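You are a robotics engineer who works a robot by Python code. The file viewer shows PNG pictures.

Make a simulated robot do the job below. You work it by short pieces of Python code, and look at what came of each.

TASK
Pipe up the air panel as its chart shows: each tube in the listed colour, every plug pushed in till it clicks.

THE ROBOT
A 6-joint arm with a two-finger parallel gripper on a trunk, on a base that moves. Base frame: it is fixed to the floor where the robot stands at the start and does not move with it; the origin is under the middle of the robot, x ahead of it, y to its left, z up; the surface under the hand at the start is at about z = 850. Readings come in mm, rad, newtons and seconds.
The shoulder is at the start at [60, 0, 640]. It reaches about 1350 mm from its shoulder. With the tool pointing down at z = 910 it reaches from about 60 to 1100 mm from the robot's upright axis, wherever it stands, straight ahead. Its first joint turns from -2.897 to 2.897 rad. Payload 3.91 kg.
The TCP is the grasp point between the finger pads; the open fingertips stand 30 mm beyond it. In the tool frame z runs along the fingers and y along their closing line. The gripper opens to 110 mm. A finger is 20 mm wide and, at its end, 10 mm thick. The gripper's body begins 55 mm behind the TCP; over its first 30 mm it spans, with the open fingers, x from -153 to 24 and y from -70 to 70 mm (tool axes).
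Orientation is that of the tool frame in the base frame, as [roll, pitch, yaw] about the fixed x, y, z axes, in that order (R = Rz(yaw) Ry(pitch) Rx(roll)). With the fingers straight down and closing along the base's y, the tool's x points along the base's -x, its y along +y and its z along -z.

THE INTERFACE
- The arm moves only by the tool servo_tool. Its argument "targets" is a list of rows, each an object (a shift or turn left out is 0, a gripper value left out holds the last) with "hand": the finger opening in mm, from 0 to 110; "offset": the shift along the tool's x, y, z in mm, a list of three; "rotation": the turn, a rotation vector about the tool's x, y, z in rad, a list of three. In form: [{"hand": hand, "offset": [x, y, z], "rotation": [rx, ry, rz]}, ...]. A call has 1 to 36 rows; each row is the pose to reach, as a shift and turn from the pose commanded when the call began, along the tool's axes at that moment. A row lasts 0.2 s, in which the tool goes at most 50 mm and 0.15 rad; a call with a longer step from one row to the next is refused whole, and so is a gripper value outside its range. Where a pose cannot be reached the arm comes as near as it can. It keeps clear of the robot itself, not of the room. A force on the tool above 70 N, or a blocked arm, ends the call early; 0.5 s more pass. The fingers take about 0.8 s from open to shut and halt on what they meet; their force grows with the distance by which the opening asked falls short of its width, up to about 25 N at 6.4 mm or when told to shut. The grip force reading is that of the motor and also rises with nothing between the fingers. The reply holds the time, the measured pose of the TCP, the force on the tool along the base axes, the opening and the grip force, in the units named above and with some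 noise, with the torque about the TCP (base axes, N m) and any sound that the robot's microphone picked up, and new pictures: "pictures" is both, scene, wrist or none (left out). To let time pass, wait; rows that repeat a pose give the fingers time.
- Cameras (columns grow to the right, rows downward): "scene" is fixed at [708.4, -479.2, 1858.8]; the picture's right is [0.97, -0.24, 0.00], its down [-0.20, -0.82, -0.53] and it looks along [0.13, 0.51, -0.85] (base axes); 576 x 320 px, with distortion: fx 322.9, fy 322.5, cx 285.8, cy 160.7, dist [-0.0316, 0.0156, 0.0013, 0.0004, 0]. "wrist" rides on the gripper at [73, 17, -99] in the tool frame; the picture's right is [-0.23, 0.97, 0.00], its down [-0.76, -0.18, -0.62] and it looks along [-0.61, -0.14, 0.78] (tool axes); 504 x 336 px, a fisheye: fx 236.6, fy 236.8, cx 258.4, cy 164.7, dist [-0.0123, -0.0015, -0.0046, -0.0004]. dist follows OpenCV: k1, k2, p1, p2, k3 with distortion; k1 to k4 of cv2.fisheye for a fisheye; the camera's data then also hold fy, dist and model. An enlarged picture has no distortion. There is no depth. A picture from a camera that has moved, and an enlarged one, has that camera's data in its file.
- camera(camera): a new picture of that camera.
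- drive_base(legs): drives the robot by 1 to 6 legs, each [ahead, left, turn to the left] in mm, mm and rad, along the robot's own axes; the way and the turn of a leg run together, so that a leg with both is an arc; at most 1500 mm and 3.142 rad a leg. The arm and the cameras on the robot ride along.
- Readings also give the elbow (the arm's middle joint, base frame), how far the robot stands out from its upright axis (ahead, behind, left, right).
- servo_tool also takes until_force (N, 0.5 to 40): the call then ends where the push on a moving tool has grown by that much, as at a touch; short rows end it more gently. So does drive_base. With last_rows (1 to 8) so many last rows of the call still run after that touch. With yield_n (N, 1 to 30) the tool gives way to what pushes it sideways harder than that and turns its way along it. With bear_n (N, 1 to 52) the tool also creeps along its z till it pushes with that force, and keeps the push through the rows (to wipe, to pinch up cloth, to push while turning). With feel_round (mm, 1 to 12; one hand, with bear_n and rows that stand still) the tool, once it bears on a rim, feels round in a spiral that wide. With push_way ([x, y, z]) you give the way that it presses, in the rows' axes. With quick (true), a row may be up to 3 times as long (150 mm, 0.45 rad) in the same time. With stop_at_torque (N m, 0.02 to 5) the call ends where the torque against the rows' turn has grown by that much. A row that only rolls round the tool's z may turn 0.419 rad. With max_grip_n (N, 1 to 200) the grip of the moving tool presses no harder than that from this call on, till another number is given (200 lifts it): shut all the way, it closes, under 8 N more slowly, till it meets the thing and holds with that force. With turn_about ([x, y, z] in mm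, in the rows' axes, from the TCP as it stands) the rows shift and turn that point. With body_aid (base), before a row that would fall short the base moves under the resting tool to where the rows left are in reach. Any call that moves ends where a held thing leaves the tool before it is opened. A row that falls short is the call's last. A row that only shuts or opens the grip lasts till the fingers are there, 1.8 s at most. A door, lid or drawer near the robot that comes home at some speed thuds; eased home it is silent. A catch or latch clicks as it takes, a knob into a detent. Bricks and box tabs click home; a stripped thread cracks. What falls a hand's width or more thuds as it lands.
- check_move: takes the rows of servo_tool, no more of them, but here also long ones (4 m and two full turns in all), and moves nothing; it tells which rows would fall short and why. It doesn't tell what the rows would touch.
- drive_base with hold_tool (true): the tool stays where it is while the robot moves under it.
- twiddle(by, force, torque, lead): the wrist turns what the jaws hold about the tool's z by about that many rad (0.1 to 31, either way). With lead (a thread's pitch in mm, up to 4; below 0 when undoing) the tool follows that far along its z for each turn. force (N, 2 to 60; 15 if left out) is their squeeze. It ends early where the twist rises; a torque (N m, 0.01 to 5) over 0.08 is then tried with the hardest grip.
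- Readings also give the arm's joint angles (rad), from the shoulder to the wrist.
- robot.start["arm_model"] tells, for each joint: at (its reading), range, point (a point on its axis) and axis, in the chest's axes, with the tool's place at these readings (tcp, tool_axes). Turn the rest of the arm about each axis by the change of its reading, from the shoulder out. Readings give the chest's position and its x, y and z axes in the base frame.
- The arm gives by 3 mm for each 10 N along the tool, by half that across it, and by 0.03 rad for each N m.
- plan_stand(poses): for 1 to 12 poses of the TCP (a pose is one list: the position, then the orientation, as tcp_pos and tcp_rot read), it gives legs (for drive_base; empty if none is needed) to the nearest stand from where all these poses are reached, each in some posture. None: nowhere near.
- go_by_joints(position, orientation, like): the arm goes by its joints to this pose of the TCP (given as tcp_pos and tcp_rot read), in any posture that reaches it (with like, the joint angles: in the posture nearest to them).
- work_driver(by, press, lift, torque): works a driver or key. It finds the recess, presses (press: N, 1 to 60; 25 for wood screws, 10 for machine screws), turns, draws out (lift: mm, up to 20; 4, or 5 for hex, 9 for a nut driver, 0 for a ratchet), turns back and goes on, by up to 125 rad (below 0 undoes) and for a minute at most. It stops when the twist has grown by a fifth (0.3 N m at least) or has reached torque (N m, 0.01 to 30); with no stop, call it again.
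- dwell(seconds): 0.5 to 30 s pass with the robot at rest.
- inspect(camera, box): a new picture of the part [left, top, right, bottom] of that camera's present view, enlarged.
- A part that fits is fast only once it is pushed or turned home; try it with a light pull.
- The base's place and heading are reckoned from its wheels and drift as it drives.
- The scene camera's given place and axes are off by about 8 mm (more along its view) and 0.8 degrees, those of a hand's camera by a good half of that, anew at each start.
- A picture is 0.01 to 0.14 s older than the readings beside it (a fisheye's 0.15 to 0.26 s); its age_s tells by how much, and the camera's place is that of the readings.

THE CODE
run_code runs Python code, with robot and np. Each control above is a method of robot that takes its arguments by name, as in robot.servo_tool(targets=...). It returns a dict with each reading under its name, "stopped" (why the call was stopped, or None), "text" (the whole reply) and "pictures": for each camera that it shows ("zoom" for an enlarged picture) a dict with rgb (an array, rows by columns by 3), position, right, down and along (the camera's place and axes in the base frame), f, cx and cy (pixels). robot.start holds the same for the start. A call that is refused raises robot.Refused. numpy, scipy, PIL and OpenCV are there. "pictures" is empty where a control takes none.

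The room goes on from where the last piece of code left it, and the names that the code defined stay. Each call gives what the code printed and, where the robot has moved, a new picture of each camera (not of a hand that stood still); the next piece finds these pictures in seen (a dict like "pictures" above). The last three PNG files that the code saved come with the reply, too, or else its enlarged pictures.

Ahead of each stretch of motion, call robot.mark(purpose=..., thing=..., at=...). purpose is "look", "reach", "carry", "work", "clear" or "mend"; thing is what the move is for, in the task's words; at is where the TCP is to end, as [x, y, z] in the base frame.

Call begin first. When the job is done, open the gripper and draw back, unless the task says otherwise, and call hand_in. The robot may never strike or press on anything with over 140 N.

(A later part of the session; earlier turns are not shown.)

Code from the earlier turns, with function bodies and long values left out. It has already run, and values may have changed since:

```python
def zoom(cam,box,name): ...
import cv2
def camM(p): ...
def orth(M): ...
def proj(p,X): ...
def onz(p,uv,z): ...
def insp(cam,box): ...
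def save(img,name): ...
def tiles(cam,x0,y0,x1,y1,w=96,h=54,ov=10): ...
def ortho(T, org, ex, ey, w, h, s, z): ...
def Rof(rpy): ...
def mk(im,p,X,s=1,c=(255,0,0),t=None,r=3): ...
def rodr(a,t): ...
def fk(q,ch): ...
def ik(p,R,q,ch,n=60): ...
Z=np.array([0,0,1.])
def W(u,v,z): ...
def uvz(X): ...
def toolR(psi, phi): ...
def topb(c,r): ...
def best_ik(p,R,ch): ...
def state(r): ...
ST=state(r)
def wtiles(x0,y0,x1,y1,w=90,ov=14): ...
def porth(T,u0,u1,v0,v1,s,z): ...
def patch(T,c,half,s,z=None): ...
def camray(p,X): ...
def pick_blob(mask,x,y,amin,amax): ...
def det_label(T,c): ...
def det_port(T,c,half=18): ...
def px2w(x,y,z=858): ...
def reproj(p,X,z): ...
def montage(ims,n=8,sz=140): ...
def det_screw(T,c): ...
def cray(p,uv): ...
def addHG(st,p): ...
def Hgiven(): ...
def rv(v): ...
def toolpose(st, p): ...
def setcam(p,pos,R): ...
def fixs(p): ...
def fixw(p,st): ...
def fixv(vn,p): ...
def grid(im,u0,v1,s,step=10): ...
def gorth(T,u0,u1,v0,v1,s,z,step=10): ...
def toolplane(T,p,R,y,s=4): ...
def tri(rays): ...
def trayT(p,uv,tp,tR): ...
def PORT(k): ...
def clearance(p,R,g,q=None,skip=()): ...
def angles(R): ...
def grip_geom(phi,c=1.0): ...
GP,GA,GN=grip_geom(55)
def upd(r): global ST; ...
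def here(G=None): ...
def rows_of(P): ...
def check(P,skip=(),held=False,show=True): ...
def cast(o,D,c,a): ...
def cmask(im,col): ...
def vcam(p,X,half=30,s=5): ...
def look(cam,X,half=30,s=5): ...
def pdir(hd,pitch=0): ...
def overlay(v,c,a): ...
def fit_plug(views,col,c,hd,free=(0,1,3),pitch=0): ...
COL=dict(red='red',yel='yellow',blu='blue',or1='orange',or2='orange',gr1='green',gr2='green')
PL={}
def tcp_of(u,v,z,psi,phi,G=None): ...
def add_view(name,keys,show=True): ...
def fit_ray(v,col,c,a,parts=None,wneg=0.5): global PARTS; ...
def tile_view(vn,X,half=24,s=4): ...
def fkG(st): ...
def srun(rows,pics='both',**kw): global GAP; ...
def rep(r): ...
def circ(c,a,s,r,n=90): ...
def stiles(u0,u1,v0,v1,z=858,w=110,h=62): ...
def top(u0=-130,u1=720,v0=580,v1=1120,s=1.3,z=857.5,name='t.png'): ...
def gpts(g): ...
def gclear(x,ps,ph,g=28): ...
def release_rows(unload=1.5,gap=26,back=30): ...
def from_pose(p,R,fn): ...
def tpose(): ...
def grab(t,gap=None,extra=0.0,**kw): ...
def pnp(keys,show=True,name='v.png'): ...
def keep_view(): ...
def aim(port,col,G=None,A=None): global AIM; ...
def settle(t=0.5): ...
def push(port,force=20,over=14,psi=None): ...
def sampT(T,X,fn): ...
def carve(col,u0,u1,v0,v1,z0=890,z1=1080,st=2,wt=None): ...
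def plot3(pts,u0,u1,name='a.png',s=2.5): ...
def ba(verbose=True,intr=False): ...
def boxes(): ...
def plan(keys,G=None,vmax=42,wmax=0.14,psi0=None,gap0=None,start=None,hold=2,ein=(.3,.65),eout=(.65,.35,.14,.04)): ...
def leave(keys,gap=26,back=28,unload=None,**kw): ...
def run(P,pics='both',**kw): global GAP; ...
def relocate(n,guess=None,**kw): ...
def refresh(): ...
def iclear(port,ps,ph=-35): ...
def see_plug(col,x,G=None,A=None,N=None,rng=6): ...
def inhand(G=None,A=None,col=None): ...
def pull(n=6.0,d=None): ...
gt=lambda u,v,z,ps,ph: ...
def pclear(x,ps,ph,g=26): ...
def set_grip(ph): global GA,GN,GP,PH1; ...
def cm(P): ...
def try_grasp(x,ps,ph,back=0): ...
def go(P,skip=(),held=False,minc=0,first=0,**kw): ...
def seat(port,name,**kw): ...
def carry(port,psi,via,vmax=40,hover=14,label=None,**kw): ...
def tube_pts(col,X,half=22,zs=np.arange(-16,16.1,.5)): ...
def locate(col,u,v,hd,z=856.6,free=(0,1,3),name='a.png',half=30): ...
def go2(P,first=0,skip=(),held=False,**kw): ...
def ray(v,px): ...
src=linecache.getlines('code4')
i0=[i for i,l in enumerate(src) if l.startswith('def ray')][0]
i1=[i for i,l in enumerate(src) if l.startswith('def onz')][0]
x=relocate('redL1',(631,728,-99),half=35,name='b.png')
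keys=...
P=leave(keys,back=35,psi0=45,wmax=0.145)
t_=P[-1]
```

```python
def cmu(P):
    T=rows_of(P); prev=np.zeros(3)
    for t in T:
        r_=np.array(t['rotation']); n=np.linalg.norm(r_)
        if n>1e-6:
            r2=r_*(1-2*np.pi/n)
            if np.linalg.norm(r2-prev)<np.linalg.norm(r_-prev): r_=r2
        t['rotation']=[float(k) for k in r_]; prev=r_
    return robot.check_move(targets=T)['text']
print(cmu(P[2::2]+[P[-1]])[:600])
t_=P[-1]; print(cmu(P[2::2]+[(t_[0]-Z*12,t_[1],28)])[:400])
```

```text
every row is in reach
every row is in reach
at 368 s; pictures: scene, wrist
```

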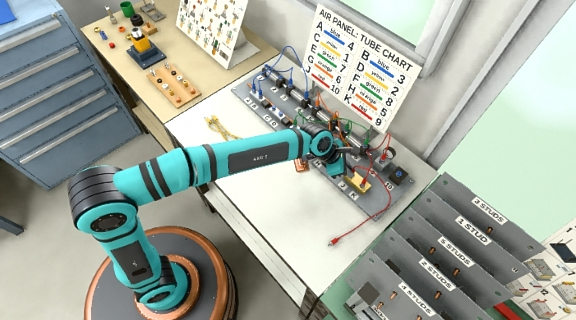

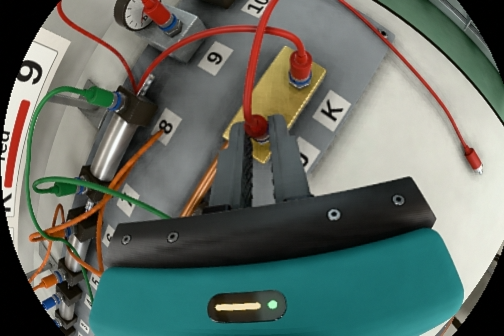

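```python
robot.mark(purpose='reach',thing='free plug of the red tube from J',at=tcp_of(x[0],x[1],x[2],98,50))
r=go2(P,first=3)
t_,im=see_plug('red',x); save(im,'a.png')
```

```text
46 rows; joint margin 0.08 max dq 0.16 min|q5| 0.79 end q [-0.02  0.35  1.61 -0.48  1.92  2.55] {'finger': (11.1, 'table', 45), 'body': (32.6, 'studs', 39), 'lamp': (39.8, 'studs', 41), 'cam': (19.9, 'panel', 45), 'wrist': (35.2, 'RK', 43), 'forearm': (31.0, 'RK', 43)}
t 373.5 G [ 513.81  715.1  1077.03] psi 249.9 phi 4.4 roll 0.1 gap 27.7 0.1 F [ 0.45 -0.01 -0.3 ] T [ 0.    0.   -0.03] stop None []
t 378.6 G [634.9  726.98 867.06] psi 98.2 phi 50.1 roll 0.0 gap 27.7 0.0 F [0.82 0.47 0.  ] T [-0.    0.01  0.02] stop None ['mean force: [0.01, -0.1, -0.44]']
plug seen at [632.79 726.66 856.9 ] from grip: down 10.2 y -2.1 ahead -0.0
at 379 s; pictures: scene, wrist, a.png
```

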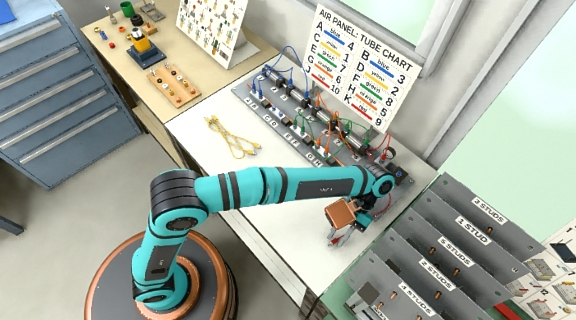

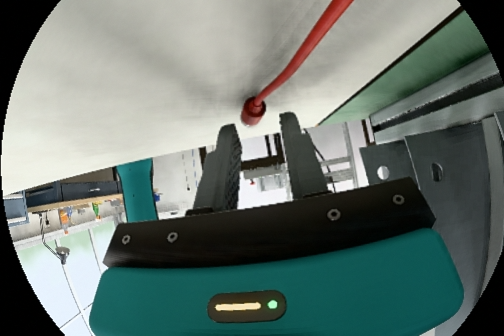

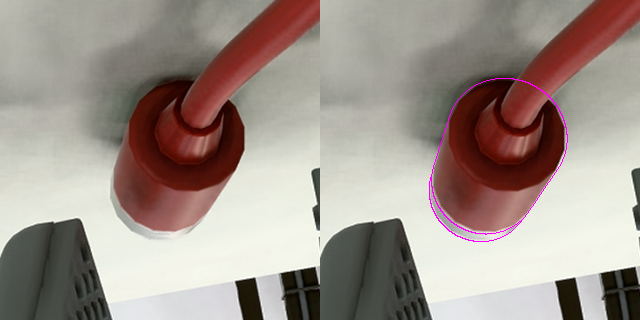

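```python
r=grab(t_+GA*1.0,extra=0.3,pics='wrist')
C,A2,im=inhand(); save(im,'a.png')
```

```text
t 379.9 G [631.46 725.96 856.54] psi 98.1 phi 50.2 roll 0.0 gap 12.9 24.8 F [-0.28 -0.31 -0.1 ] T [-0.01  0.02  0.01] stop None []
in hand: dn -0.70 dy 0.20 r 6.8 pitch 1.5
at 380 s; pictures: scene, wrist, a.png
```

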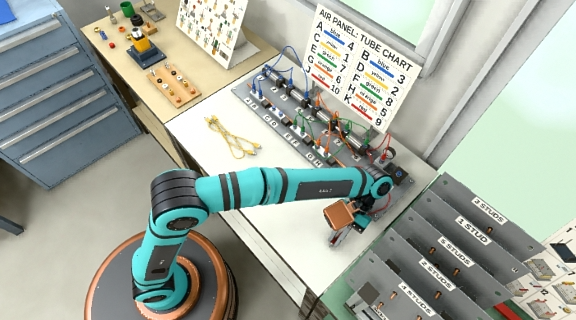

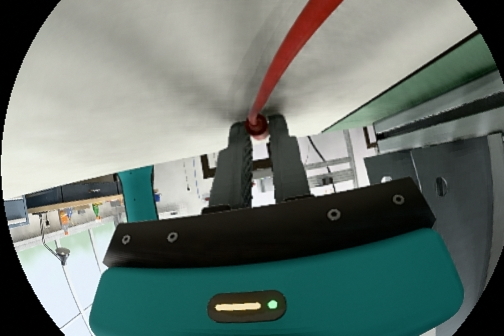

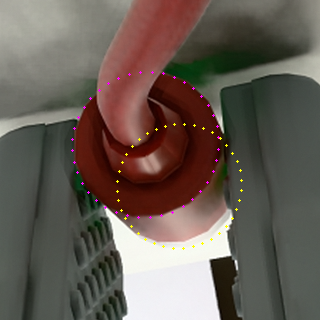

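```python
r=carry('10',88,[(630,730,905,98,43),(624,790,1000,96,12),(622,920,1050,92,-24),(625,1030,1005,88,-40)],vmax=38,psi0=98)
```

```text
21 rows; joint margin 0.1 max dq 0.13 min|q5| 0.75 end q [-0.    0.3   1.48  0.42  0.75  2.47] {'finger': (11.1, 'table', 0), 'body': (33.6, 'studs', 0), 'lamp': (36.4, 'PK', 18), 'cam': (22.4, 'panel', 0), 'wrist': (38.1, 'RK', 0), 'forearm': (34.6, 'RK', 0)}
t 384.2 G [ 625.35 1043.5   946.13] psi 88.1 phi -40.0 roll 0.1 gap 12.6 25.1 F [-0.49  0.15  0.  ] T [-0.01  0.   -0.02] stop None ['mean force: [-0.11, -0.09, -0.49]']
in hand: dn -0.50 dy 0.20 r 6.8 pitch -1.0
pnp [('L6', 0.3)] [-0.27 -0.64  0.24] [0.21 0.34 0.57]
port - pin [  0.17   0.67 -14.49] axis [ 0.  0. -1.]
at 384 s; pictures: scene, wrist, a.png
```

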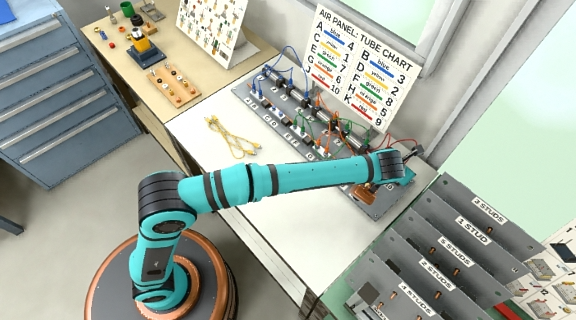

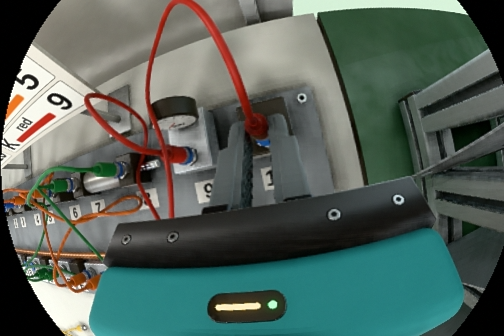

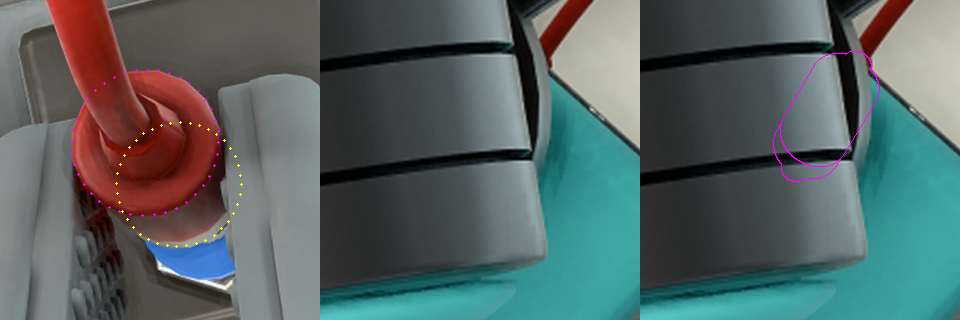

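```python
v=look('wrist',PORT('10'),30,10); out=v['rgb'].copy()
for rr in (3,8,9,10):
    for uv in proj(v,circ(PORT('10'),Z,0,rr,40)[0]): cv2.circle(out,(int(round(uv[0])),int(round(uv[1]))),1,(255,255,0),-1)
v2=look('wrist',PORT('9'),30,10); o2=v2['rgb'].copy()
for rr in (3,8,9,10):
    for uv in proj(v2,circ(PORT('9'),Z,0,rr,40)[0]): cv2.circle(o2,(int(round(uv[0])),int(round(uv[1]))),1,(255,255,0),-1)
save(np.hstack([out,o2]),'b.png')
```

```text
at 384 s; pictures: b.png
```

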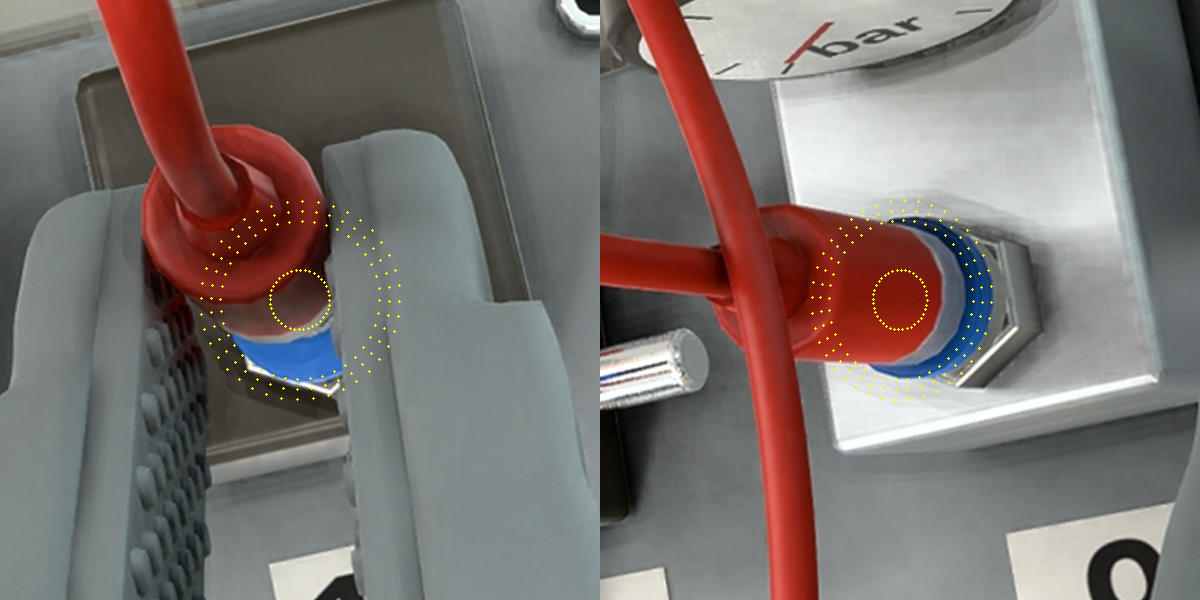

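```python
print(seat('10','redL1'))
im=top(-90,290,650,830,3.2)
```

```text
t 386.7 G [ 626.02 1044.13  924.39] psi 88.1 phi -40.8 roll 0.2 gap 12.6 25.3 F [ 1.1   1.23 14.2 ] T [ 0.29 -0.02 -0.01] stop None ['heard: snap']
pin depth by model 7.3 SNAP
t 387.4 G [ 626.68 1043.66  924.64] psi 88.1 phi -39.8 roll 0.1 gap 12.6 25.4 F [ 1.91 -2.15 -3.3 ] T [-0.09  0.   -0.01] stop None ['mean force: [-1.52, -2.07, -0.59]']
t 388.1 G [ 626.46 1043.23  924.72] psi 88.0 phi -39.6 roll 0.2 gap 12.6 24.9 F [ 1.21 -1.55 -7.4 ] T [-0.21  0.    0.  ] stop None ['mean force: [-1.59, -1.46, -6.29]']
pull -6.4 N, rose 0.3 mm
True
at 388 s; pictures: scene, wrist, t.png
```

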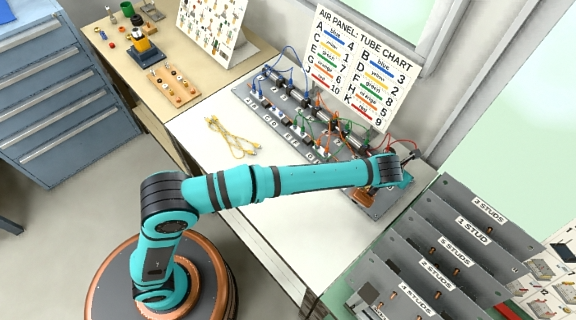

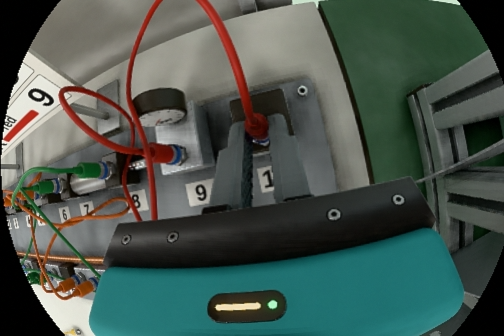

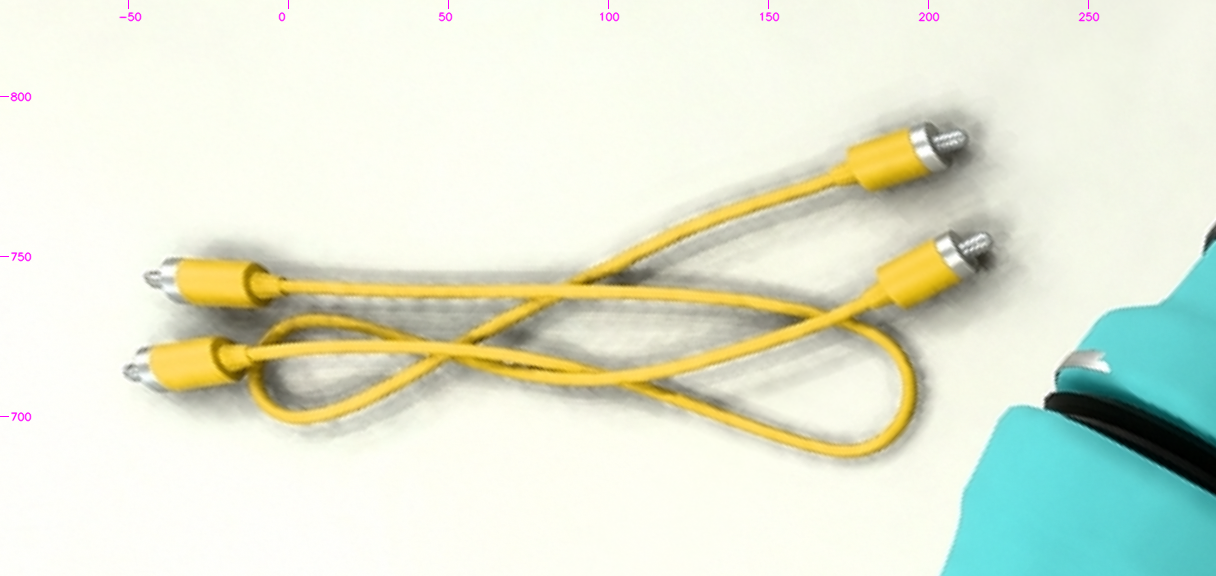

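```python
ims=[look('scene',W(u_,v_,855),32,8)['rgb'] for u_,v_ in ((5,718),(48,720),(98,725),(170,730))]
save(np.vstack([np.hstack(ims[:2]),np.hstack(ims[2:])]),'b.png')
```

```text
at 388 s; pictures: b.png
```

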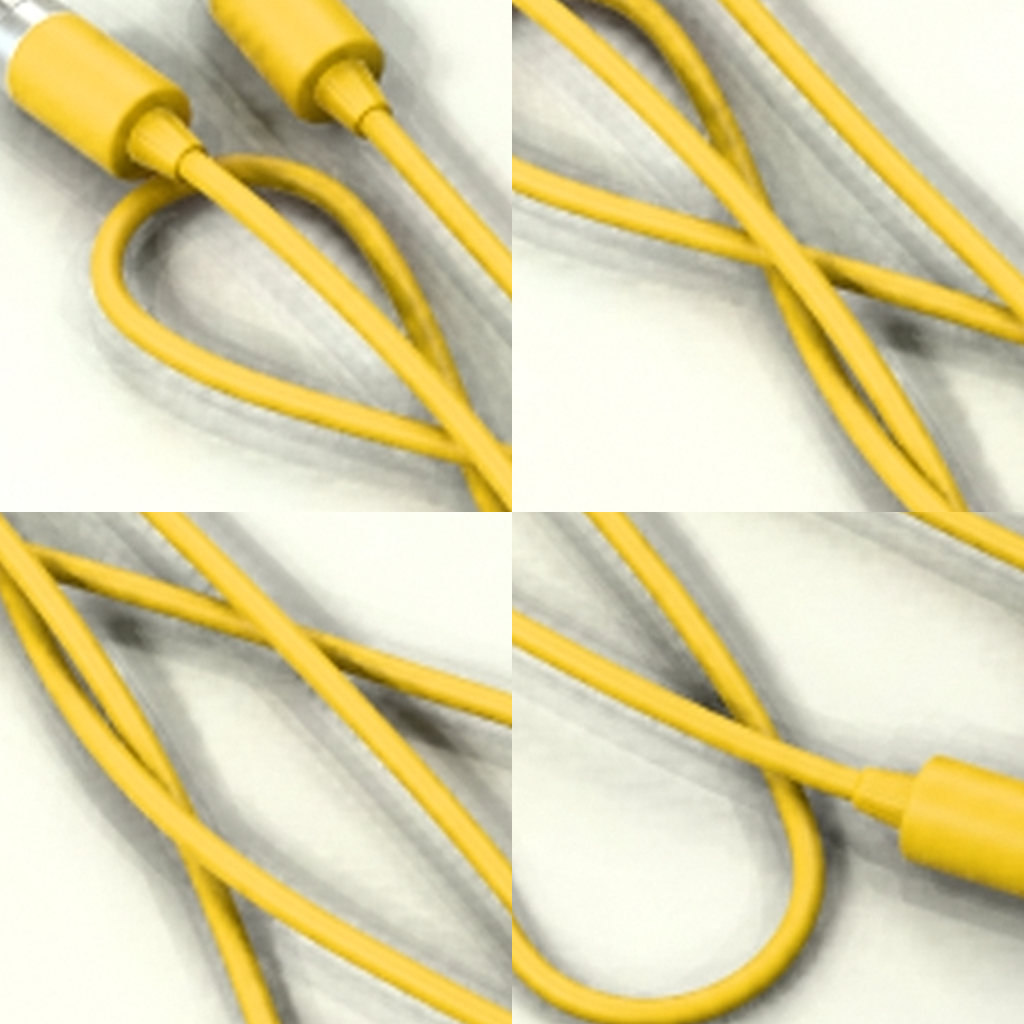

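```python
CUR='yellow' if 'yellow' in COL.values() else COL['yel']; print(CUR)
xb=relocate('yel1b',(200,747,25),half=30,name='b.png'); xa=relocate('yel1a',(192,782,18),half=30,name='c.png')
x2a=relocate('yel2a',(-22,742,177),half=30,name='d.png'); x2b=relocate('yel2b',(-30,716,187),half=30,name='d.png')
for ph in (52,55): pclear(xb,xb[3]+180,ph,26)
for ps in (60,70,80,120): iclear('D',ps,-38)
for ps in (60,70,80): iclear('C',ps,-38)
for ps in (70,80,85,90,95,118,125): iclear('2',ps,-38)
for ps in (60,70,80,90,100): iclear('1',ps,-38)
```

```text
yellow
yellow [199.27 746.24 856.14  28.05   0.  ] -152
yellow [190.29 781.62 855.97  17.99   0.  ] -147
yellow [-22.45 742.16 856.05 176.74   0.  ] -165
yellow [-30.61 716.81 856.17 188.42   0.  ] -165
208.04765577295666 52 margin 0.40 [-0.95 -0.07  2.16 -0.99  1.24  1.98] {'finger': (-0.1, 'yel1b'), 'cam': (16.8, 'table')}
208.04765577295666 55 margin 0.39 [-0.96 -0.07  2.17 -1.04  1.26  2.02] {'finger': (-0.1, 'yel1b'), 'cam': (7.9, 'table')}
D 60 -38 margin 0.72 [-0.78  0.06  1.84 -0.64  0.86 -1.99] {}
D 70 -38 margin 0.69 [-0.75  0.03  1.87 -0.55  0.74 -2.21] {}
D 80 -38 margin 0.51 [-0.71  0.01  1.9  -0.41  0.65 -2.49] {}
D 120 -38 margin 0.61 [-0.54  0.02  1.89  0.46  0.68  2.39] {}
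C 60 -38 margin 0.75 [-0.84  0.08  1.82 -0.66  0.89 -1.93] {}
C 70 -38 margin 0.71 [-0.81  0.05  1.85 -0.58  0.78 -2.14] {}
C 80 -38 margin 0.60 [-0.78  0.03  1.88 -0.46  0.68 -2.4 ] {}
2 70 -38 margin 0.87 [-0.88  0.29  1.53 -0.57  0.88 -2.13] {'lamp': (29.0, 'PA')}
2 80 -38 margin 0.65 [-0.85  0.26  1.57 -0.47  0.78 -2.35] {'lamp': (28.7, 'PA')}
2 85 -38 margin 0.52 [-0.84  0.25  1.58 -0.41  0.73 -2.48] {}
2 90 -38 margin 0.38 [-0.82  0.25  1.59 -0.33  0.69 -2.62] {}
2 95 -38 margin 0.23 [-0.81  0.24  1.6  -0.23  0.66 -2.77] {}
2 118 -38 margin 0.26 [-0.73  0.24  1.6   0.25  0.67  2.75] {'lamp': (13.3, 'PD')}
2 125 -38 margin 0.46 [-0.7   0.25  1.59  0.37  0.72  2.54] {'lamp': (9.5, 'PD')}
1 60 -38 margin 0.92 [-1.    0.39  1.38 -0.65  1.09 -1.87] {}
1 70 -38 margin 0.96 [-0.99  0.36  1.44 -0.6   0.96 -2.04] {}
1 80 -38 margin 0.76 [-0.96  0.33  1.48 -0.52  0.85 -2.24] {}
1 90 -38 margin 0.52 [-0.93  0.3   1.51 -0.4   0.75 -2.48] {}
1 100 -38 margin 0.23 [-0.9   0.29  1.53 -0.24  0.68 -2.77] {'lamp': (21.8, 'PA')}
at 388 s; pictures: b.png, c.png, d.png
```

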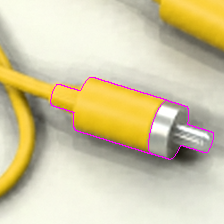

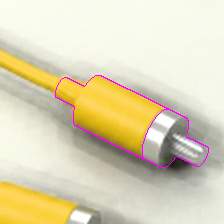

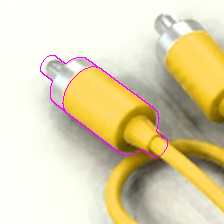

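```python
HELD={'yel1b'}; set_grip(53); x=xb; ps=x[3]+180
robot.mark(purpose='reach',thing='yellow tube plug',at=tcp_of(x[0],x[1],x[2],ps,53))
P=leave([(612,975,1035,92,-35,26),(510,820,1075,130,-10,26),(290,760,1000,190,28,26),(x[0],x[1],x[2]+48,ps,46,26),(x[0],x[1],x[2]+11,ps,53,26)],back=35,psi0=88)
r=go(P,first=3)
t_,im=see_plug('yellow',x); save(im,'a.png')
```

```text
28 rows; joint margin 0.39 max dq 0.12 min|q5| 0.77 end q [-0.95 -0.08  2.15 -1.    1.26  1.97] {'finger': (2.4, 'yel1a', 27), 'body': (34.1, 'studs', 0), 'lamp': (52.1, 'studs', 0), 'cam': (24.8, 'table', 25), 'wrist': (75.9, 'studs', 0), 'forearm': (84.8, 'studs', 0)}
t 395.1 G [198.02 747.39 868.54] psi 208.1 phi 53.2 roll 0.3 gap 25.6 0.1 F [-0.45 -0.21 -0.4 ] T [-0.02  0.    0.02] stop None ['mean force: [0.01, -0.05, 0.26]']
plug seen at [199.8 745.7 857.6] from grip: down 10.9 y -2.4 ahead 0.7
at 395 s; pictures: scene, wrist, a.png
```

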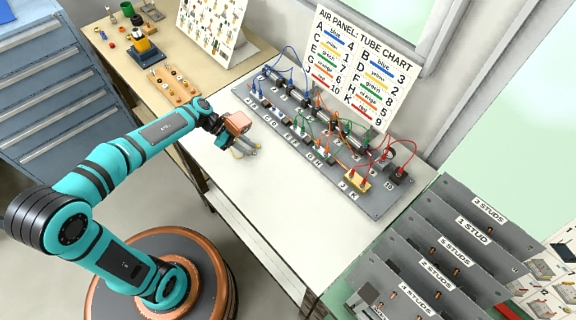

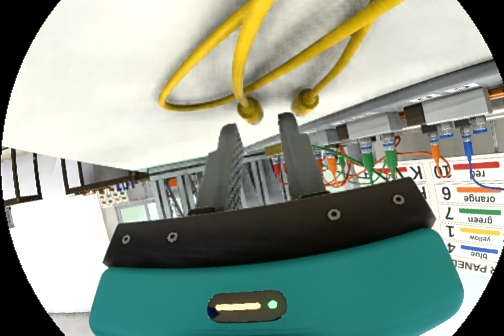

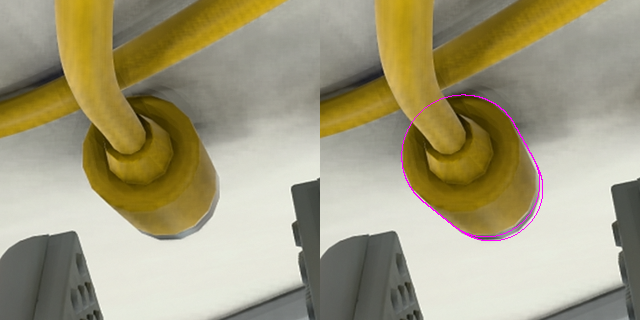

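```python
r=grab(t_+GA*1.0,extra=0.6,pics='wrist')
C,A2,im=inhand(); save(im,'a.png')
```

```text
t 396.4 G [200.68 746.38 856.15] psi 208.0 phi 53.3 roll 0.2 gap 12.6 25.1 F [-0.09  0.05  0.7 ] T [ 0.   -0.01  0.  ] stop None []
in hand: dn -0.70 dy -0.10 r 6.9 pitch -0.5
at 397 s; pictures: scene, wrist, a.png
```

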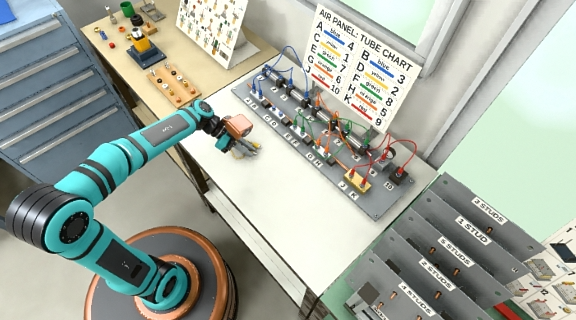

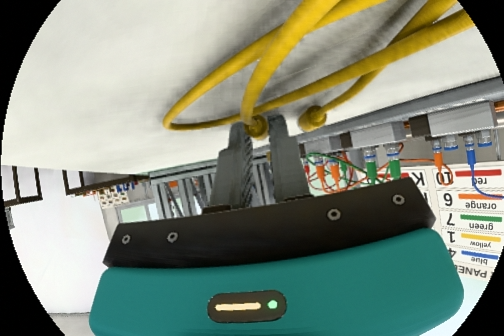

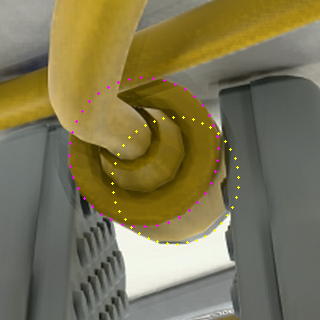

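```python
pD=uvz(PORT('D'))
robot.mark(purpose='carry',thing='yellow tube plug to port D',at=tcp_of(pD[0],pD[1],pD[2]+13,70,-37))
P=plan([(192,735,910,208,48,0),(165,700,1010,208,22,0),(145,682,1130,210,-12,0),(140,682,1262,215,-37,0)],vmax=26,psi0=208)
r=go(P,held=True)
im=top(-130,330,580,900,2.2)
```

```text
22 rows; joint margin -0.17 max dq 0.13 min|q5| 1.25 end q [-0.49  0.    1.26  0.65  2.18  1.26] {'finger': (7.6, 'table', 0), 'body': (47.4, 'table', 0), 'lamp': (160.1, 'yel1a', 0), 'cam': (21.4, 'table', 0), 'wrist': (74.1, 'table', 0), 'forearm': (95.0, 'table', 0)}
Traceback (most recent call last):
  File "code141", line 4, in <module>
    r=go(P,held=True)
  File "code65", line 6, in go
    assert mg>0.02 and not bad and t.startswith('every row'),(mg,bad,t)
           ^^^^^^^^^^^^^^^^^^^^^^^^^^^^^^^^^^^^^^^^^^^^^^^^^
AssertionError: (np.float64(-0.17033543127506956), {}, 'would fall short: row 16, 17, 18, 19, 20, 21, 22 (row 16: joint 5 at its end (1 is at the shoulder); short by 25.0 mm and 0.087 rad; no clear posture reaches the last pose from here; it does with the base 141.0 mm ahead and -141.0 to the left; it does with the tool turned by [0.192, -0.087, -0.157] rad about the base axes; with body_aid the robot looks for a place from which the rows are in reach)')
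at 397 s; pictures: scene, wrist
```

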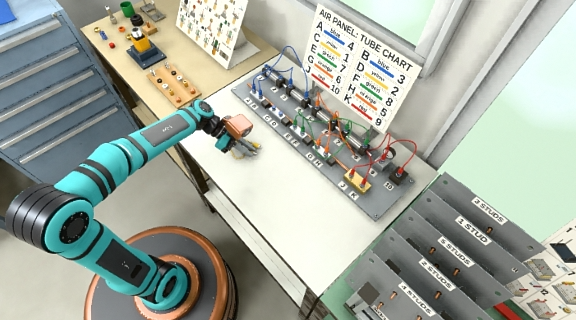

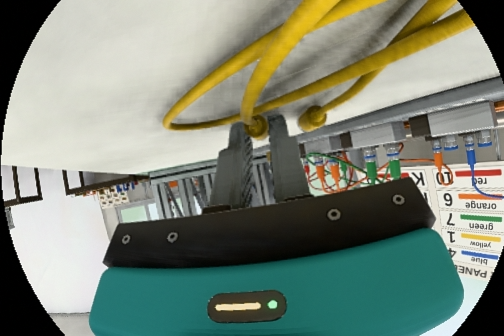

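```python
for (u_,v_) in ((145,690),(200,740)):
  for z_ in (1150,1270):
    print(u_,v_,z_)
    for ps_ in (180,210,240,270,300,330,360,400,430):
        row=[]
        for ph_ in (-37,-20,0,15,30,45):
            R=toolR(ps_,ph_); m,q=best_ik(W(u_,v_,z_)-R@GP,R,ST['ch']); row.append('%5.2f'%m)
        print('  ',ps_,*row)
```

```text
145 690 1150
   180  0.32  0.31  0.25  0.18  0.10  0.03
   210  0.04  0.14  0.25  0.31  0.35  0.35
   240 -0.18  0.01  0.25  0.43  0.59  0.72
   270 -0.30 -0.07  0.25  0.50  0.77  0.71
   300 -0.30 -0.06  0.25  0.50  0.76  0.71
   330 -0.16  0.02  0.25  0.42  0.57  0.69
   360  0.07  0.16  0.25  0.30  0.32  0.32
   400  0.45  0.38  0.25  0.13  0.01 -0.10
   430  0.70  0.53  0.25  0.04 -0.16 -0.33
145 690 1270
   180  0.15  0.09  0.01 -0.05 -0.10 -0.14
   210 -0.14 -0.08  0.01  0.09  0.15  0.20
   240 -0.39 -0.23  0.01  0.21  0.39  0.56
   270 -0.55 -0.31  0.01  0.28  0.56  0.84
   300 -0.54 -0.31  0.01  0.27  0.55  0.82
   330 -0.37 -0.21  0.01  0.20  0.37  0.52
   360 -0.12 -0.07  0.01  0.07  0.13  0.17
   400  0.28  0.17  0.01 -0.10 -0.20 -0.27
   430  0.56  0.32  0.01 -0.20 -0.39 -0.54
200 740 1150
   180  0.27  0.27  0.25  0.21  0.16  0.11
   210 -0.01  0.11  0.25  0.35  0.42  0.46
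   240 -0.23 -0.02  0.25  0.46  0.66  0.80
   270 -0.33 -0.08  0.25  0.52  0.80  0.75
   300 -0.29 -0.06  0.25  0.49  0.74  0.77
   330 -0.11  0.04  0.25  0.40  0.53  0.63
   360  0.14  0.20  0.25  0.27  0.27  0.26
   400  0.55  0.43  0.25  0.10 -0.04 -0.16
   430  0.54  0.40  0.25  0.02 -0.19 -0.38
200 740 1270
   180  0.09  0.05  0.01 -0.02 -0.04 -0.05
   210 -0.21 -0.13  0.01  0.12  0.22  0.30
   240 -0.45 -0.27  0.01  0.23  0.45  0.66
   270 -0.59 -0.34  0.01  0.29  0.58  0.89
   300 -0.53 -0.31  0.01  0.26  0.53  0.79
   330 -0.32 -0.19  0.01  0.17  0.33  0.46
   360 -0.05 -0.03  0.01  0.04  0.07  0.10
   400  0.37  0.21  0.01 -0.14 -0.26 -0.34
   430  0.45  0.35  0.01 -0.23 -0.44 -0.61
at 397 s; pictures: none, as the robot has not moved
```

```python
P=plan([(192,735,910,208,48,0),(168,708,1010,212,35,0),(150,708,1130,230,22,0),(140,722,1285,266,8,0)],vmax=26,psi0=208)
r=go(P,held=True)
im=top(-130,330,580,900,2.2)
```

```text
23 rows; joint margin 0.12 max dq 0.13 min|q5| 1.24 end q [-0.74 -0.03  1.15 -0.05  1.89  0.3 ] {'finger': (7.5, 'table', 0), 'body': (47.9, 'table', 0), 'lamp': (160.1, 'yel1a', 0), 'cam': (22.4, 'table', 0), 'wrist': (74.9, 'table', 0), 'forearm': (96.1, 'table', 0)}
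t 401.4 G [ 140.58  719.54 1285.83] psi 266.2 phi 8.2 roll 0.2 gap 12.5 25.0 F [ 0.39 -0.32 -0.5 ] T [-0.    0.04 -0.01] stop None ['mean force: [0.08, -0.18, -0.46]']
at 402 s; pictures: scene, wrist, t.png
```

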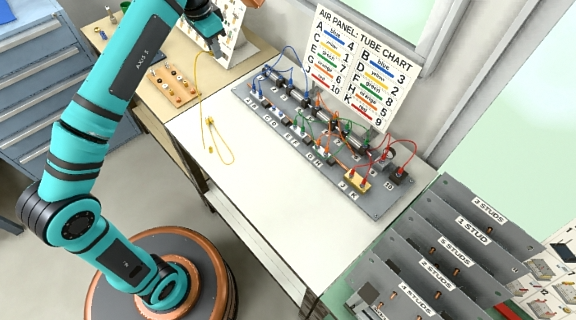

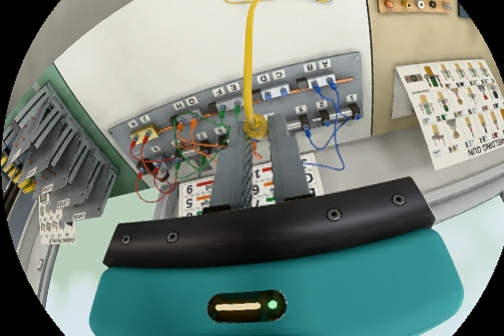

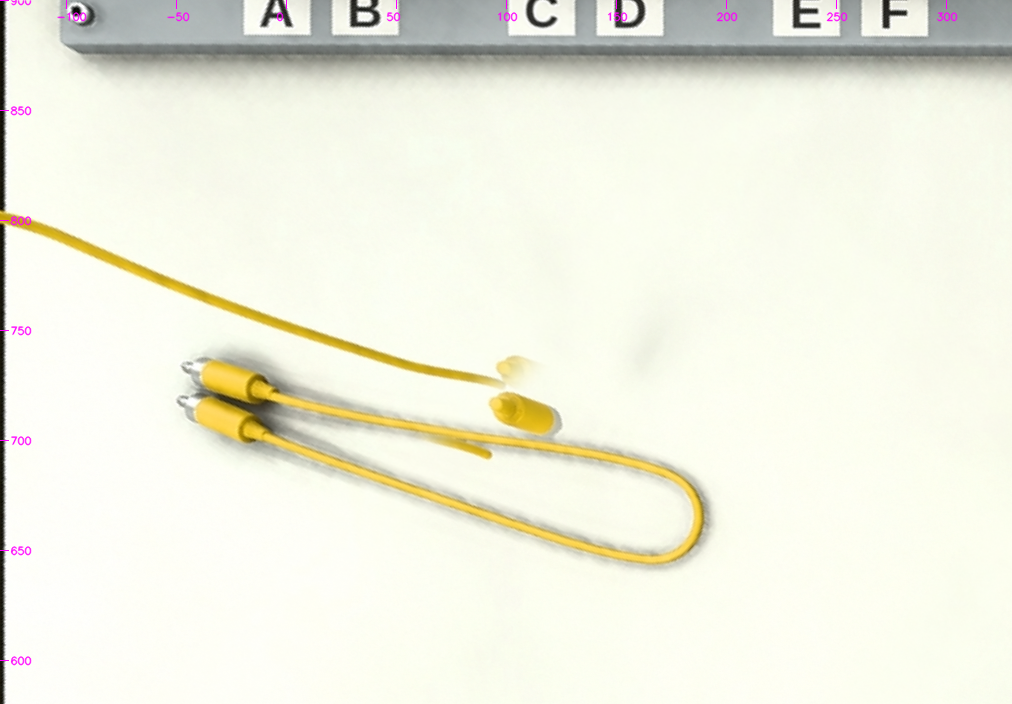

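```python
x2a=relocate('yel2a',(-25,728,165),half=30,name='b.png'); x2b=relocate('yel2b',(-28,711,160),half=30,name='c.png')
PL['yel1a'][:2]=(10,790); PL['yel1a'][3]=180
for ps in (30,40,50,60): iclear('D',ps,-37)
via=[(40,812,1288,288,9),(28,818,1255,303,9),(110,802,1170,335,-2),(192,815,1075,372,-22),(178,890,1000,400,-36)]
P=plan([tuple(k)+(0,) for k in via]+[(pD[0],pD[1],pD[2]+35.5,405,-37,0)],vmax=26,psi0=266); check(P,held=True); print(cm(P)[:200])
v=look('scene',W(137,690,900),80,3); save(v['rgb'],'a.png')
```

```text
yellow [-23.31 722.92 856.05  88.47   0.  ] -173
yellow [-28.69 711.15 856.17 158.34   0.  ] -165
D 30 -37 margin 0.79 [-0.82  0.18  1.7  -0.68  1.22 -1.53] {'lamp': (24.1, 'PA')}
D 40 -37 margin 0.82 [-0.81  0.14  1.75 -0.68  1.1  -1.67] {'body': (28.9, 'RB')}
D 50 -37 margin 0.77 [-0.8   0.1   1.79 -0.66  0.98 -1.83] {'body': (29.8, 'RB')}
D 60 -37 margin 0.73 [-0.77  0.07  1.83 -0.61  0.86 -2.02] {}
31 rows; joint margin 0.1 max dq 0.15 min|q5| 1.07 end q [-0.81  0.11  1.74 -0.66  1.07 -1.78] {'finger': (24.3, 'PD', 30), 'body': (49.1, 'RB', 28), 'lamp': (60.8, 'yel1a', 30), 'cam': (160.4, 'RE', 30), 'wrist': (111.2, 'RB', 30), 'forearm': (144.4, 'RB', 28)}
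every row is in reach
at 411 s; pictures: scene, wrist, b.png, c.png, a.png
```

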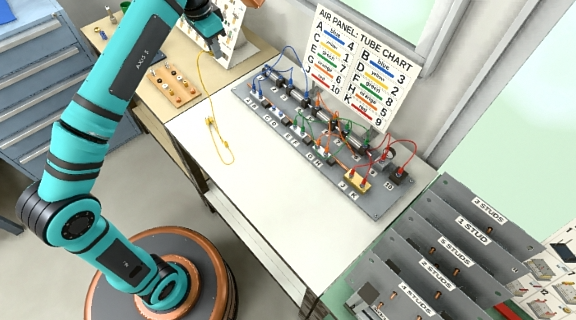

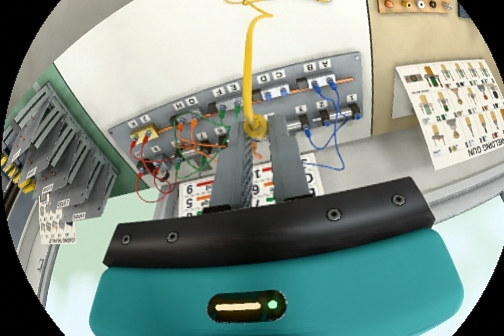

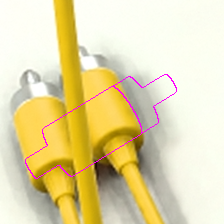

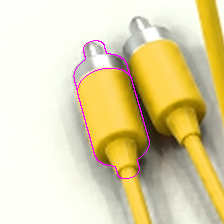

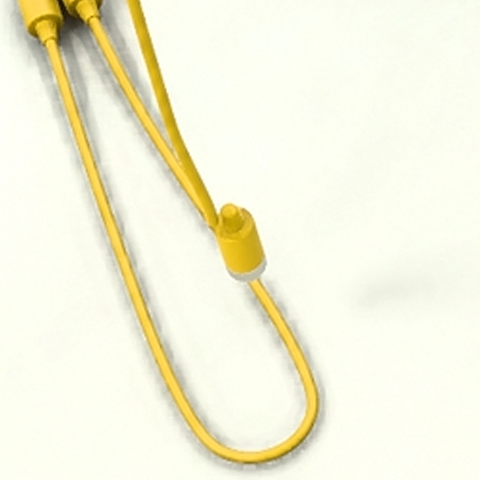

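```python
import time
ims=[]
for i in range(6):
    ims.append(look('scene',W(137,690,900),80,2)['rgb']); time.sleep(0.12)
save(np.vstack([np.hstack(ims[:3]),np.hstack(ims[3:])]),'a.png')
r=robot.camera(camera='wrist'); z=insp('wrist',[190,0,340,90]); save(z['rgb'],'b.png')
```

```text
at 412 s; pictures: a.png, b.png
```

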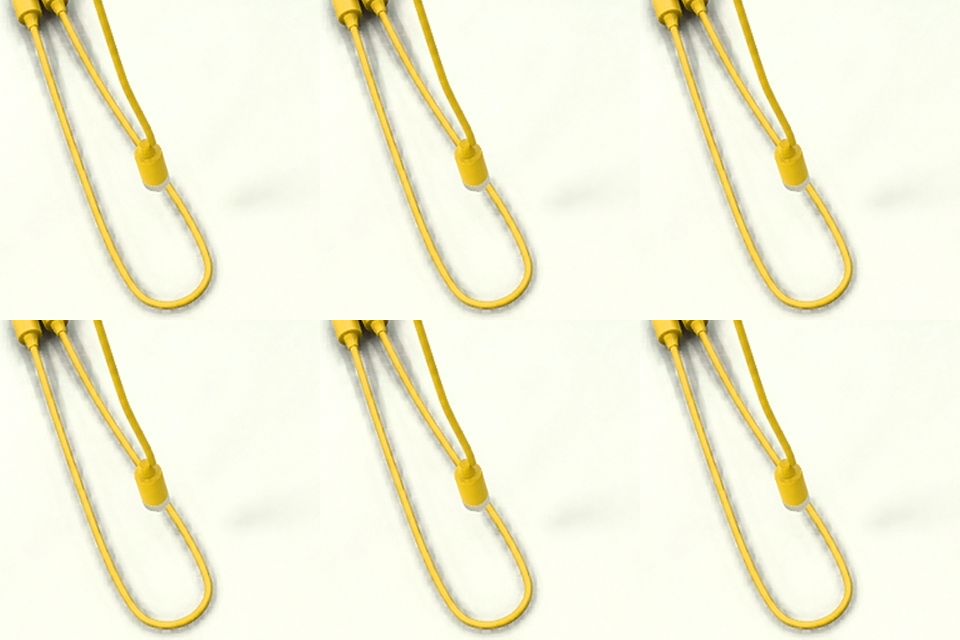

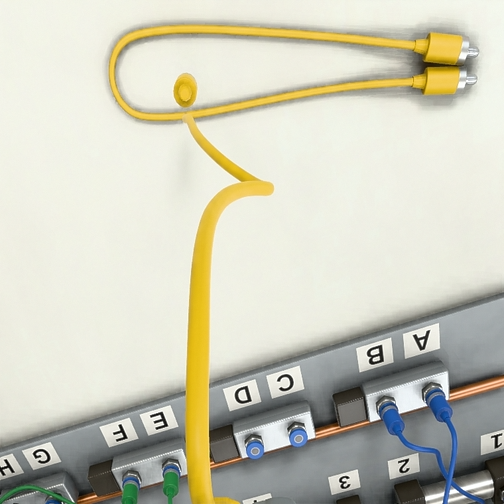

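```python
a_=look('scene',W(137,690,905),28,9); 
z=insp('wrist',[232,8,260,36])
save(a_['rgb'],'a.png'); save(z['rgb'],'b.png'); print(ST['F'])
```

```text
[-0.1 -0.5 -0.5]
at 412 s; pictures: a.png, b.png
```

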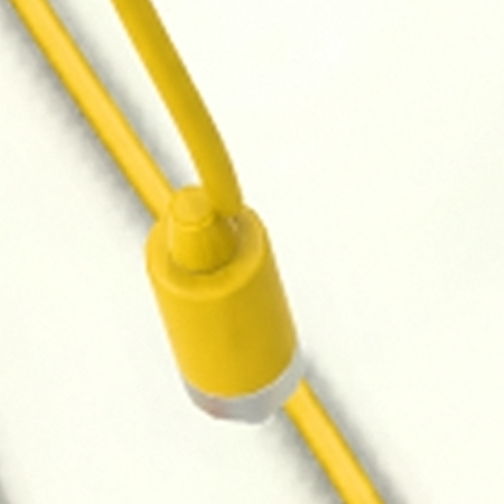

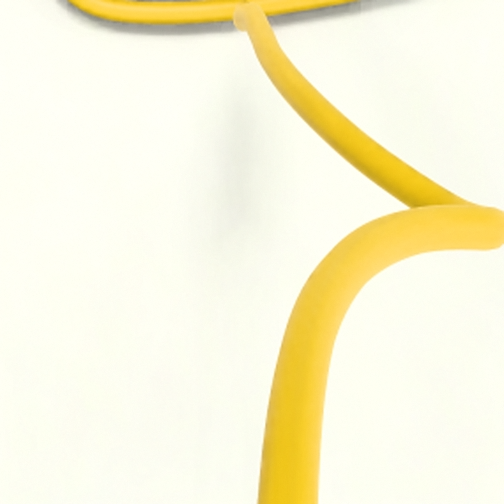

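```python
PL['yel2a']=np.array([-24,728,856.1,163,0.])
r=carry('D',405,via,vmax=26,psi0=266)
im=top(-130,330,620,980,2.0)
```

```text
31 rows; joint margin 0.1 max dq 0.15 min|q5| 1.07 end q [-0.81  0.11  1.74 -0.66  1.07 -1.78] {'finger': (24.3, 'PD', 30), 'body': (49.1, 'RB', 28), 'lamp': (60.8, 'yel1a', 30), 'cam': (160.4, 'RE', 30), 'wrist': (111.2, 'RB', 30), 'forearm': (144.4, 'RB', 28)}
t 418.0 G [160.07 928.14 934.35] psi 44.6 phi -37.0 roll 0.4 gap 12.5 25.1 F [ 0.62 -0.1  -0.2 ] T [0.01 0.03 0.  ] stop None ['mean force: [-0.56, -0.39, -0.39]']
in hand: dn -0.50 dy -0.10 r 6.9 pitch -1.0
pnp [('L2', 0.1), ('L3', 0.7), ('L4', 0.2), ('L5', 0.1), ('LE', 0.2), ('P1', 0.6), ('P2', 0.1)] [-0.42  0.09 -0.32] [ 0.27 -0.02  0.63]
port - pin [ -0.64   0.08 -12.08] axis [ 0. -0. -1.]
at 418 s; pictures: scene, wrist, a.png, t.png
```

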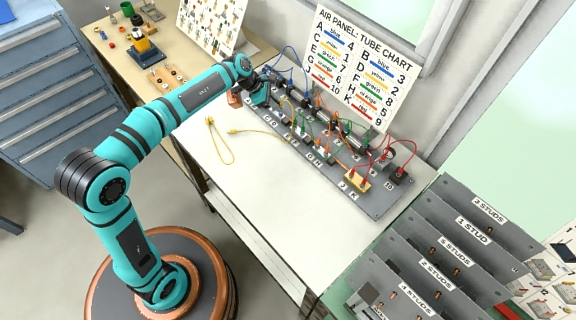

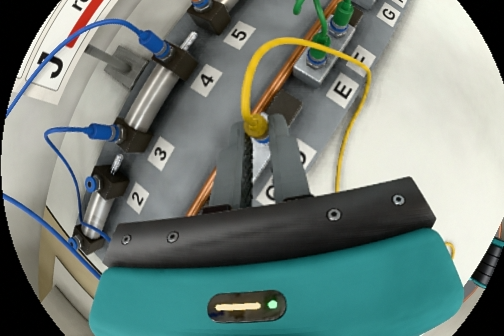

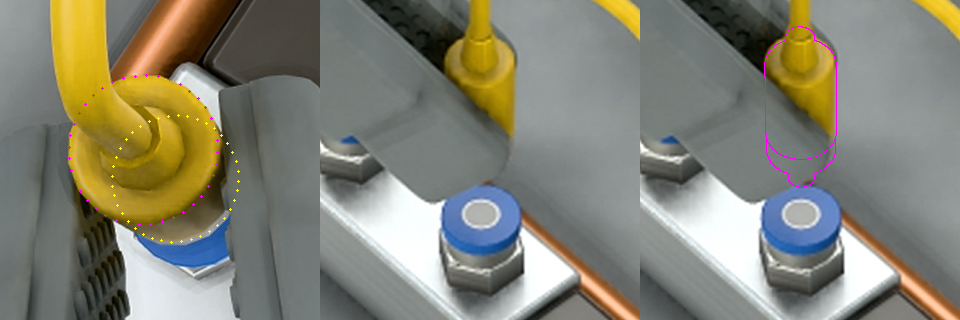

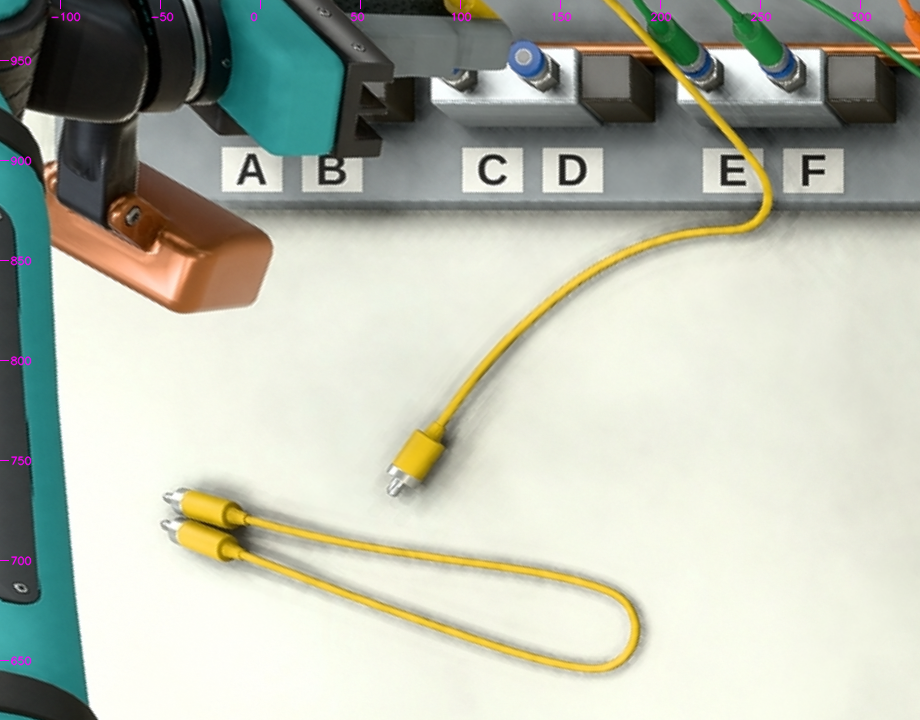

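```python
print(seat('D','yel1b'))
im=top(-130,330,620,980,2.0)
```

```text
t 420.5 G [158.63 927.86 911.64] psi 44.6 phi -37.5 roll 0.4 gap 12.5 25.0 F [ 0.41  0.35 11.6 ] T [ 0.21 -0.19 -0.02] stop None ['heard: snap']
pin depth by model 10.6 SNAP
t 421.2 G [158.66 928.76 912.13] psi 44.7 phi -36.7 roll 0.5 gap 12.5 25.0 F [ 0.54 -1.76 -9.  ] T [-0.13  0.07 -0.04] stop None ['mean force: [-0.53, -0.85, -4.56]']
pull -8.0 N, rose 0.5 mm
True
at 421 s; pictures: scene, wrist, t.png
```

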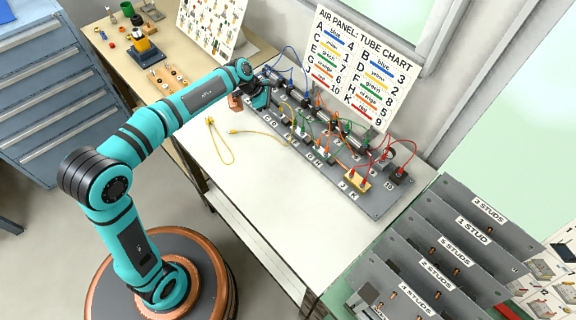

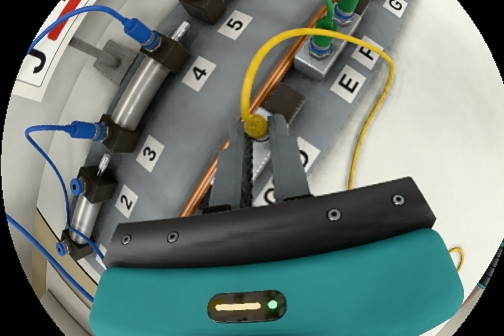

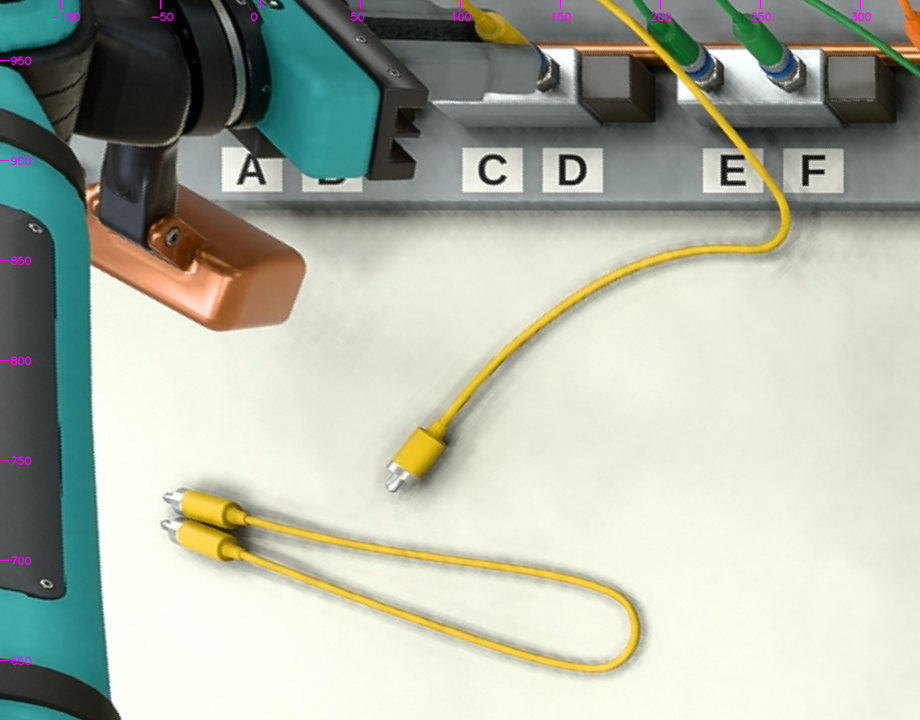

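```python
x=relocate('yel1a',(78,752,-128),half=30,name='b.png')
for ps,ph in ((52,53),(45,53),(40,53),(40,55),(35,55)): pclear(x,ps,ph,28)
HELD={'yel1a'}; set_grip(53); ps=42
P=leave([(105,830,975,44,-12,28),(x[0]+3,x[1]+5,x[2]+55,ps,42,28),(x[0],x[1],x[2]+11,ps,53,28)],back=35,psi0=45)
check(P[3:]); print(cm(P+[(P[-1][0]-Z*12,P[-1][1],28)])[:300])
```

```text
yellow [  77.62  752.63  855.97 -128.44    0.  ] -170
52 53 margin 0.19 [-0.59  0.23  1.81  0.61  1.81 -2.45] {'finger': (-0.0, 'table'), 'cam': (0.7, 'panel'), 'wrist': (19.4, 'RE'), 'forearm': (11.9, 'RD')}
45 53 margin 0.25 [-0.57  0.2   1.85  0.67  1.75 -2.38] {'finger': (-0.0, 'table'), 'cam': (6.8, 'panel'), 'wrist': (16.3, 'RE'), 'forearm': (19.0, 'RE')}
40 53 margin 0.30 [-0.55  0.18  1.87  0.71  1.71 -2.34] {'finger': (-0.0, 'table'), 'cam': (13.7, 'table'), 'wrist': (18.1, 'RE'), 'forearm': (22.9, 'RE')}
40 55 margin 0.28 [-0.55  0.19  1.87  0.73  1.73 -2.34] {'finger': (-0.0, 'table'), 'cam': (7.8, 'table'), 'wrist': (13.6, 'RE'), 'forearm': (15.5, 'RE')}
35 55 margin 0.33 [-0.53  0.17  1.9   0.77  1.68 -2.3 ] {'finger': (-0.0, 'table'), 'cam': (7.8, 'table'), 'wrist': (18.1, 'RE'), 'forearm': (23.6, 'RE')}
18 rows; joint margin 0.27 max dq 0.14 min|q5| 1.1 end q [-0.56  0.18  1.85  0.69  1.74 -2.34] {'finger': (11.0, 'table', 17), 'body': (41.6, 'panel', 17), 'lamp': (77.9, 'yel2a', 0), 'cam': (17.9, 'panel', 17), 'wrist': (23.8, 'RE', 17), 'forearm': (29.4, 'RE', 15)}
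every row is in reach
at 421 s; pictures: scene, wrist, b.png
```

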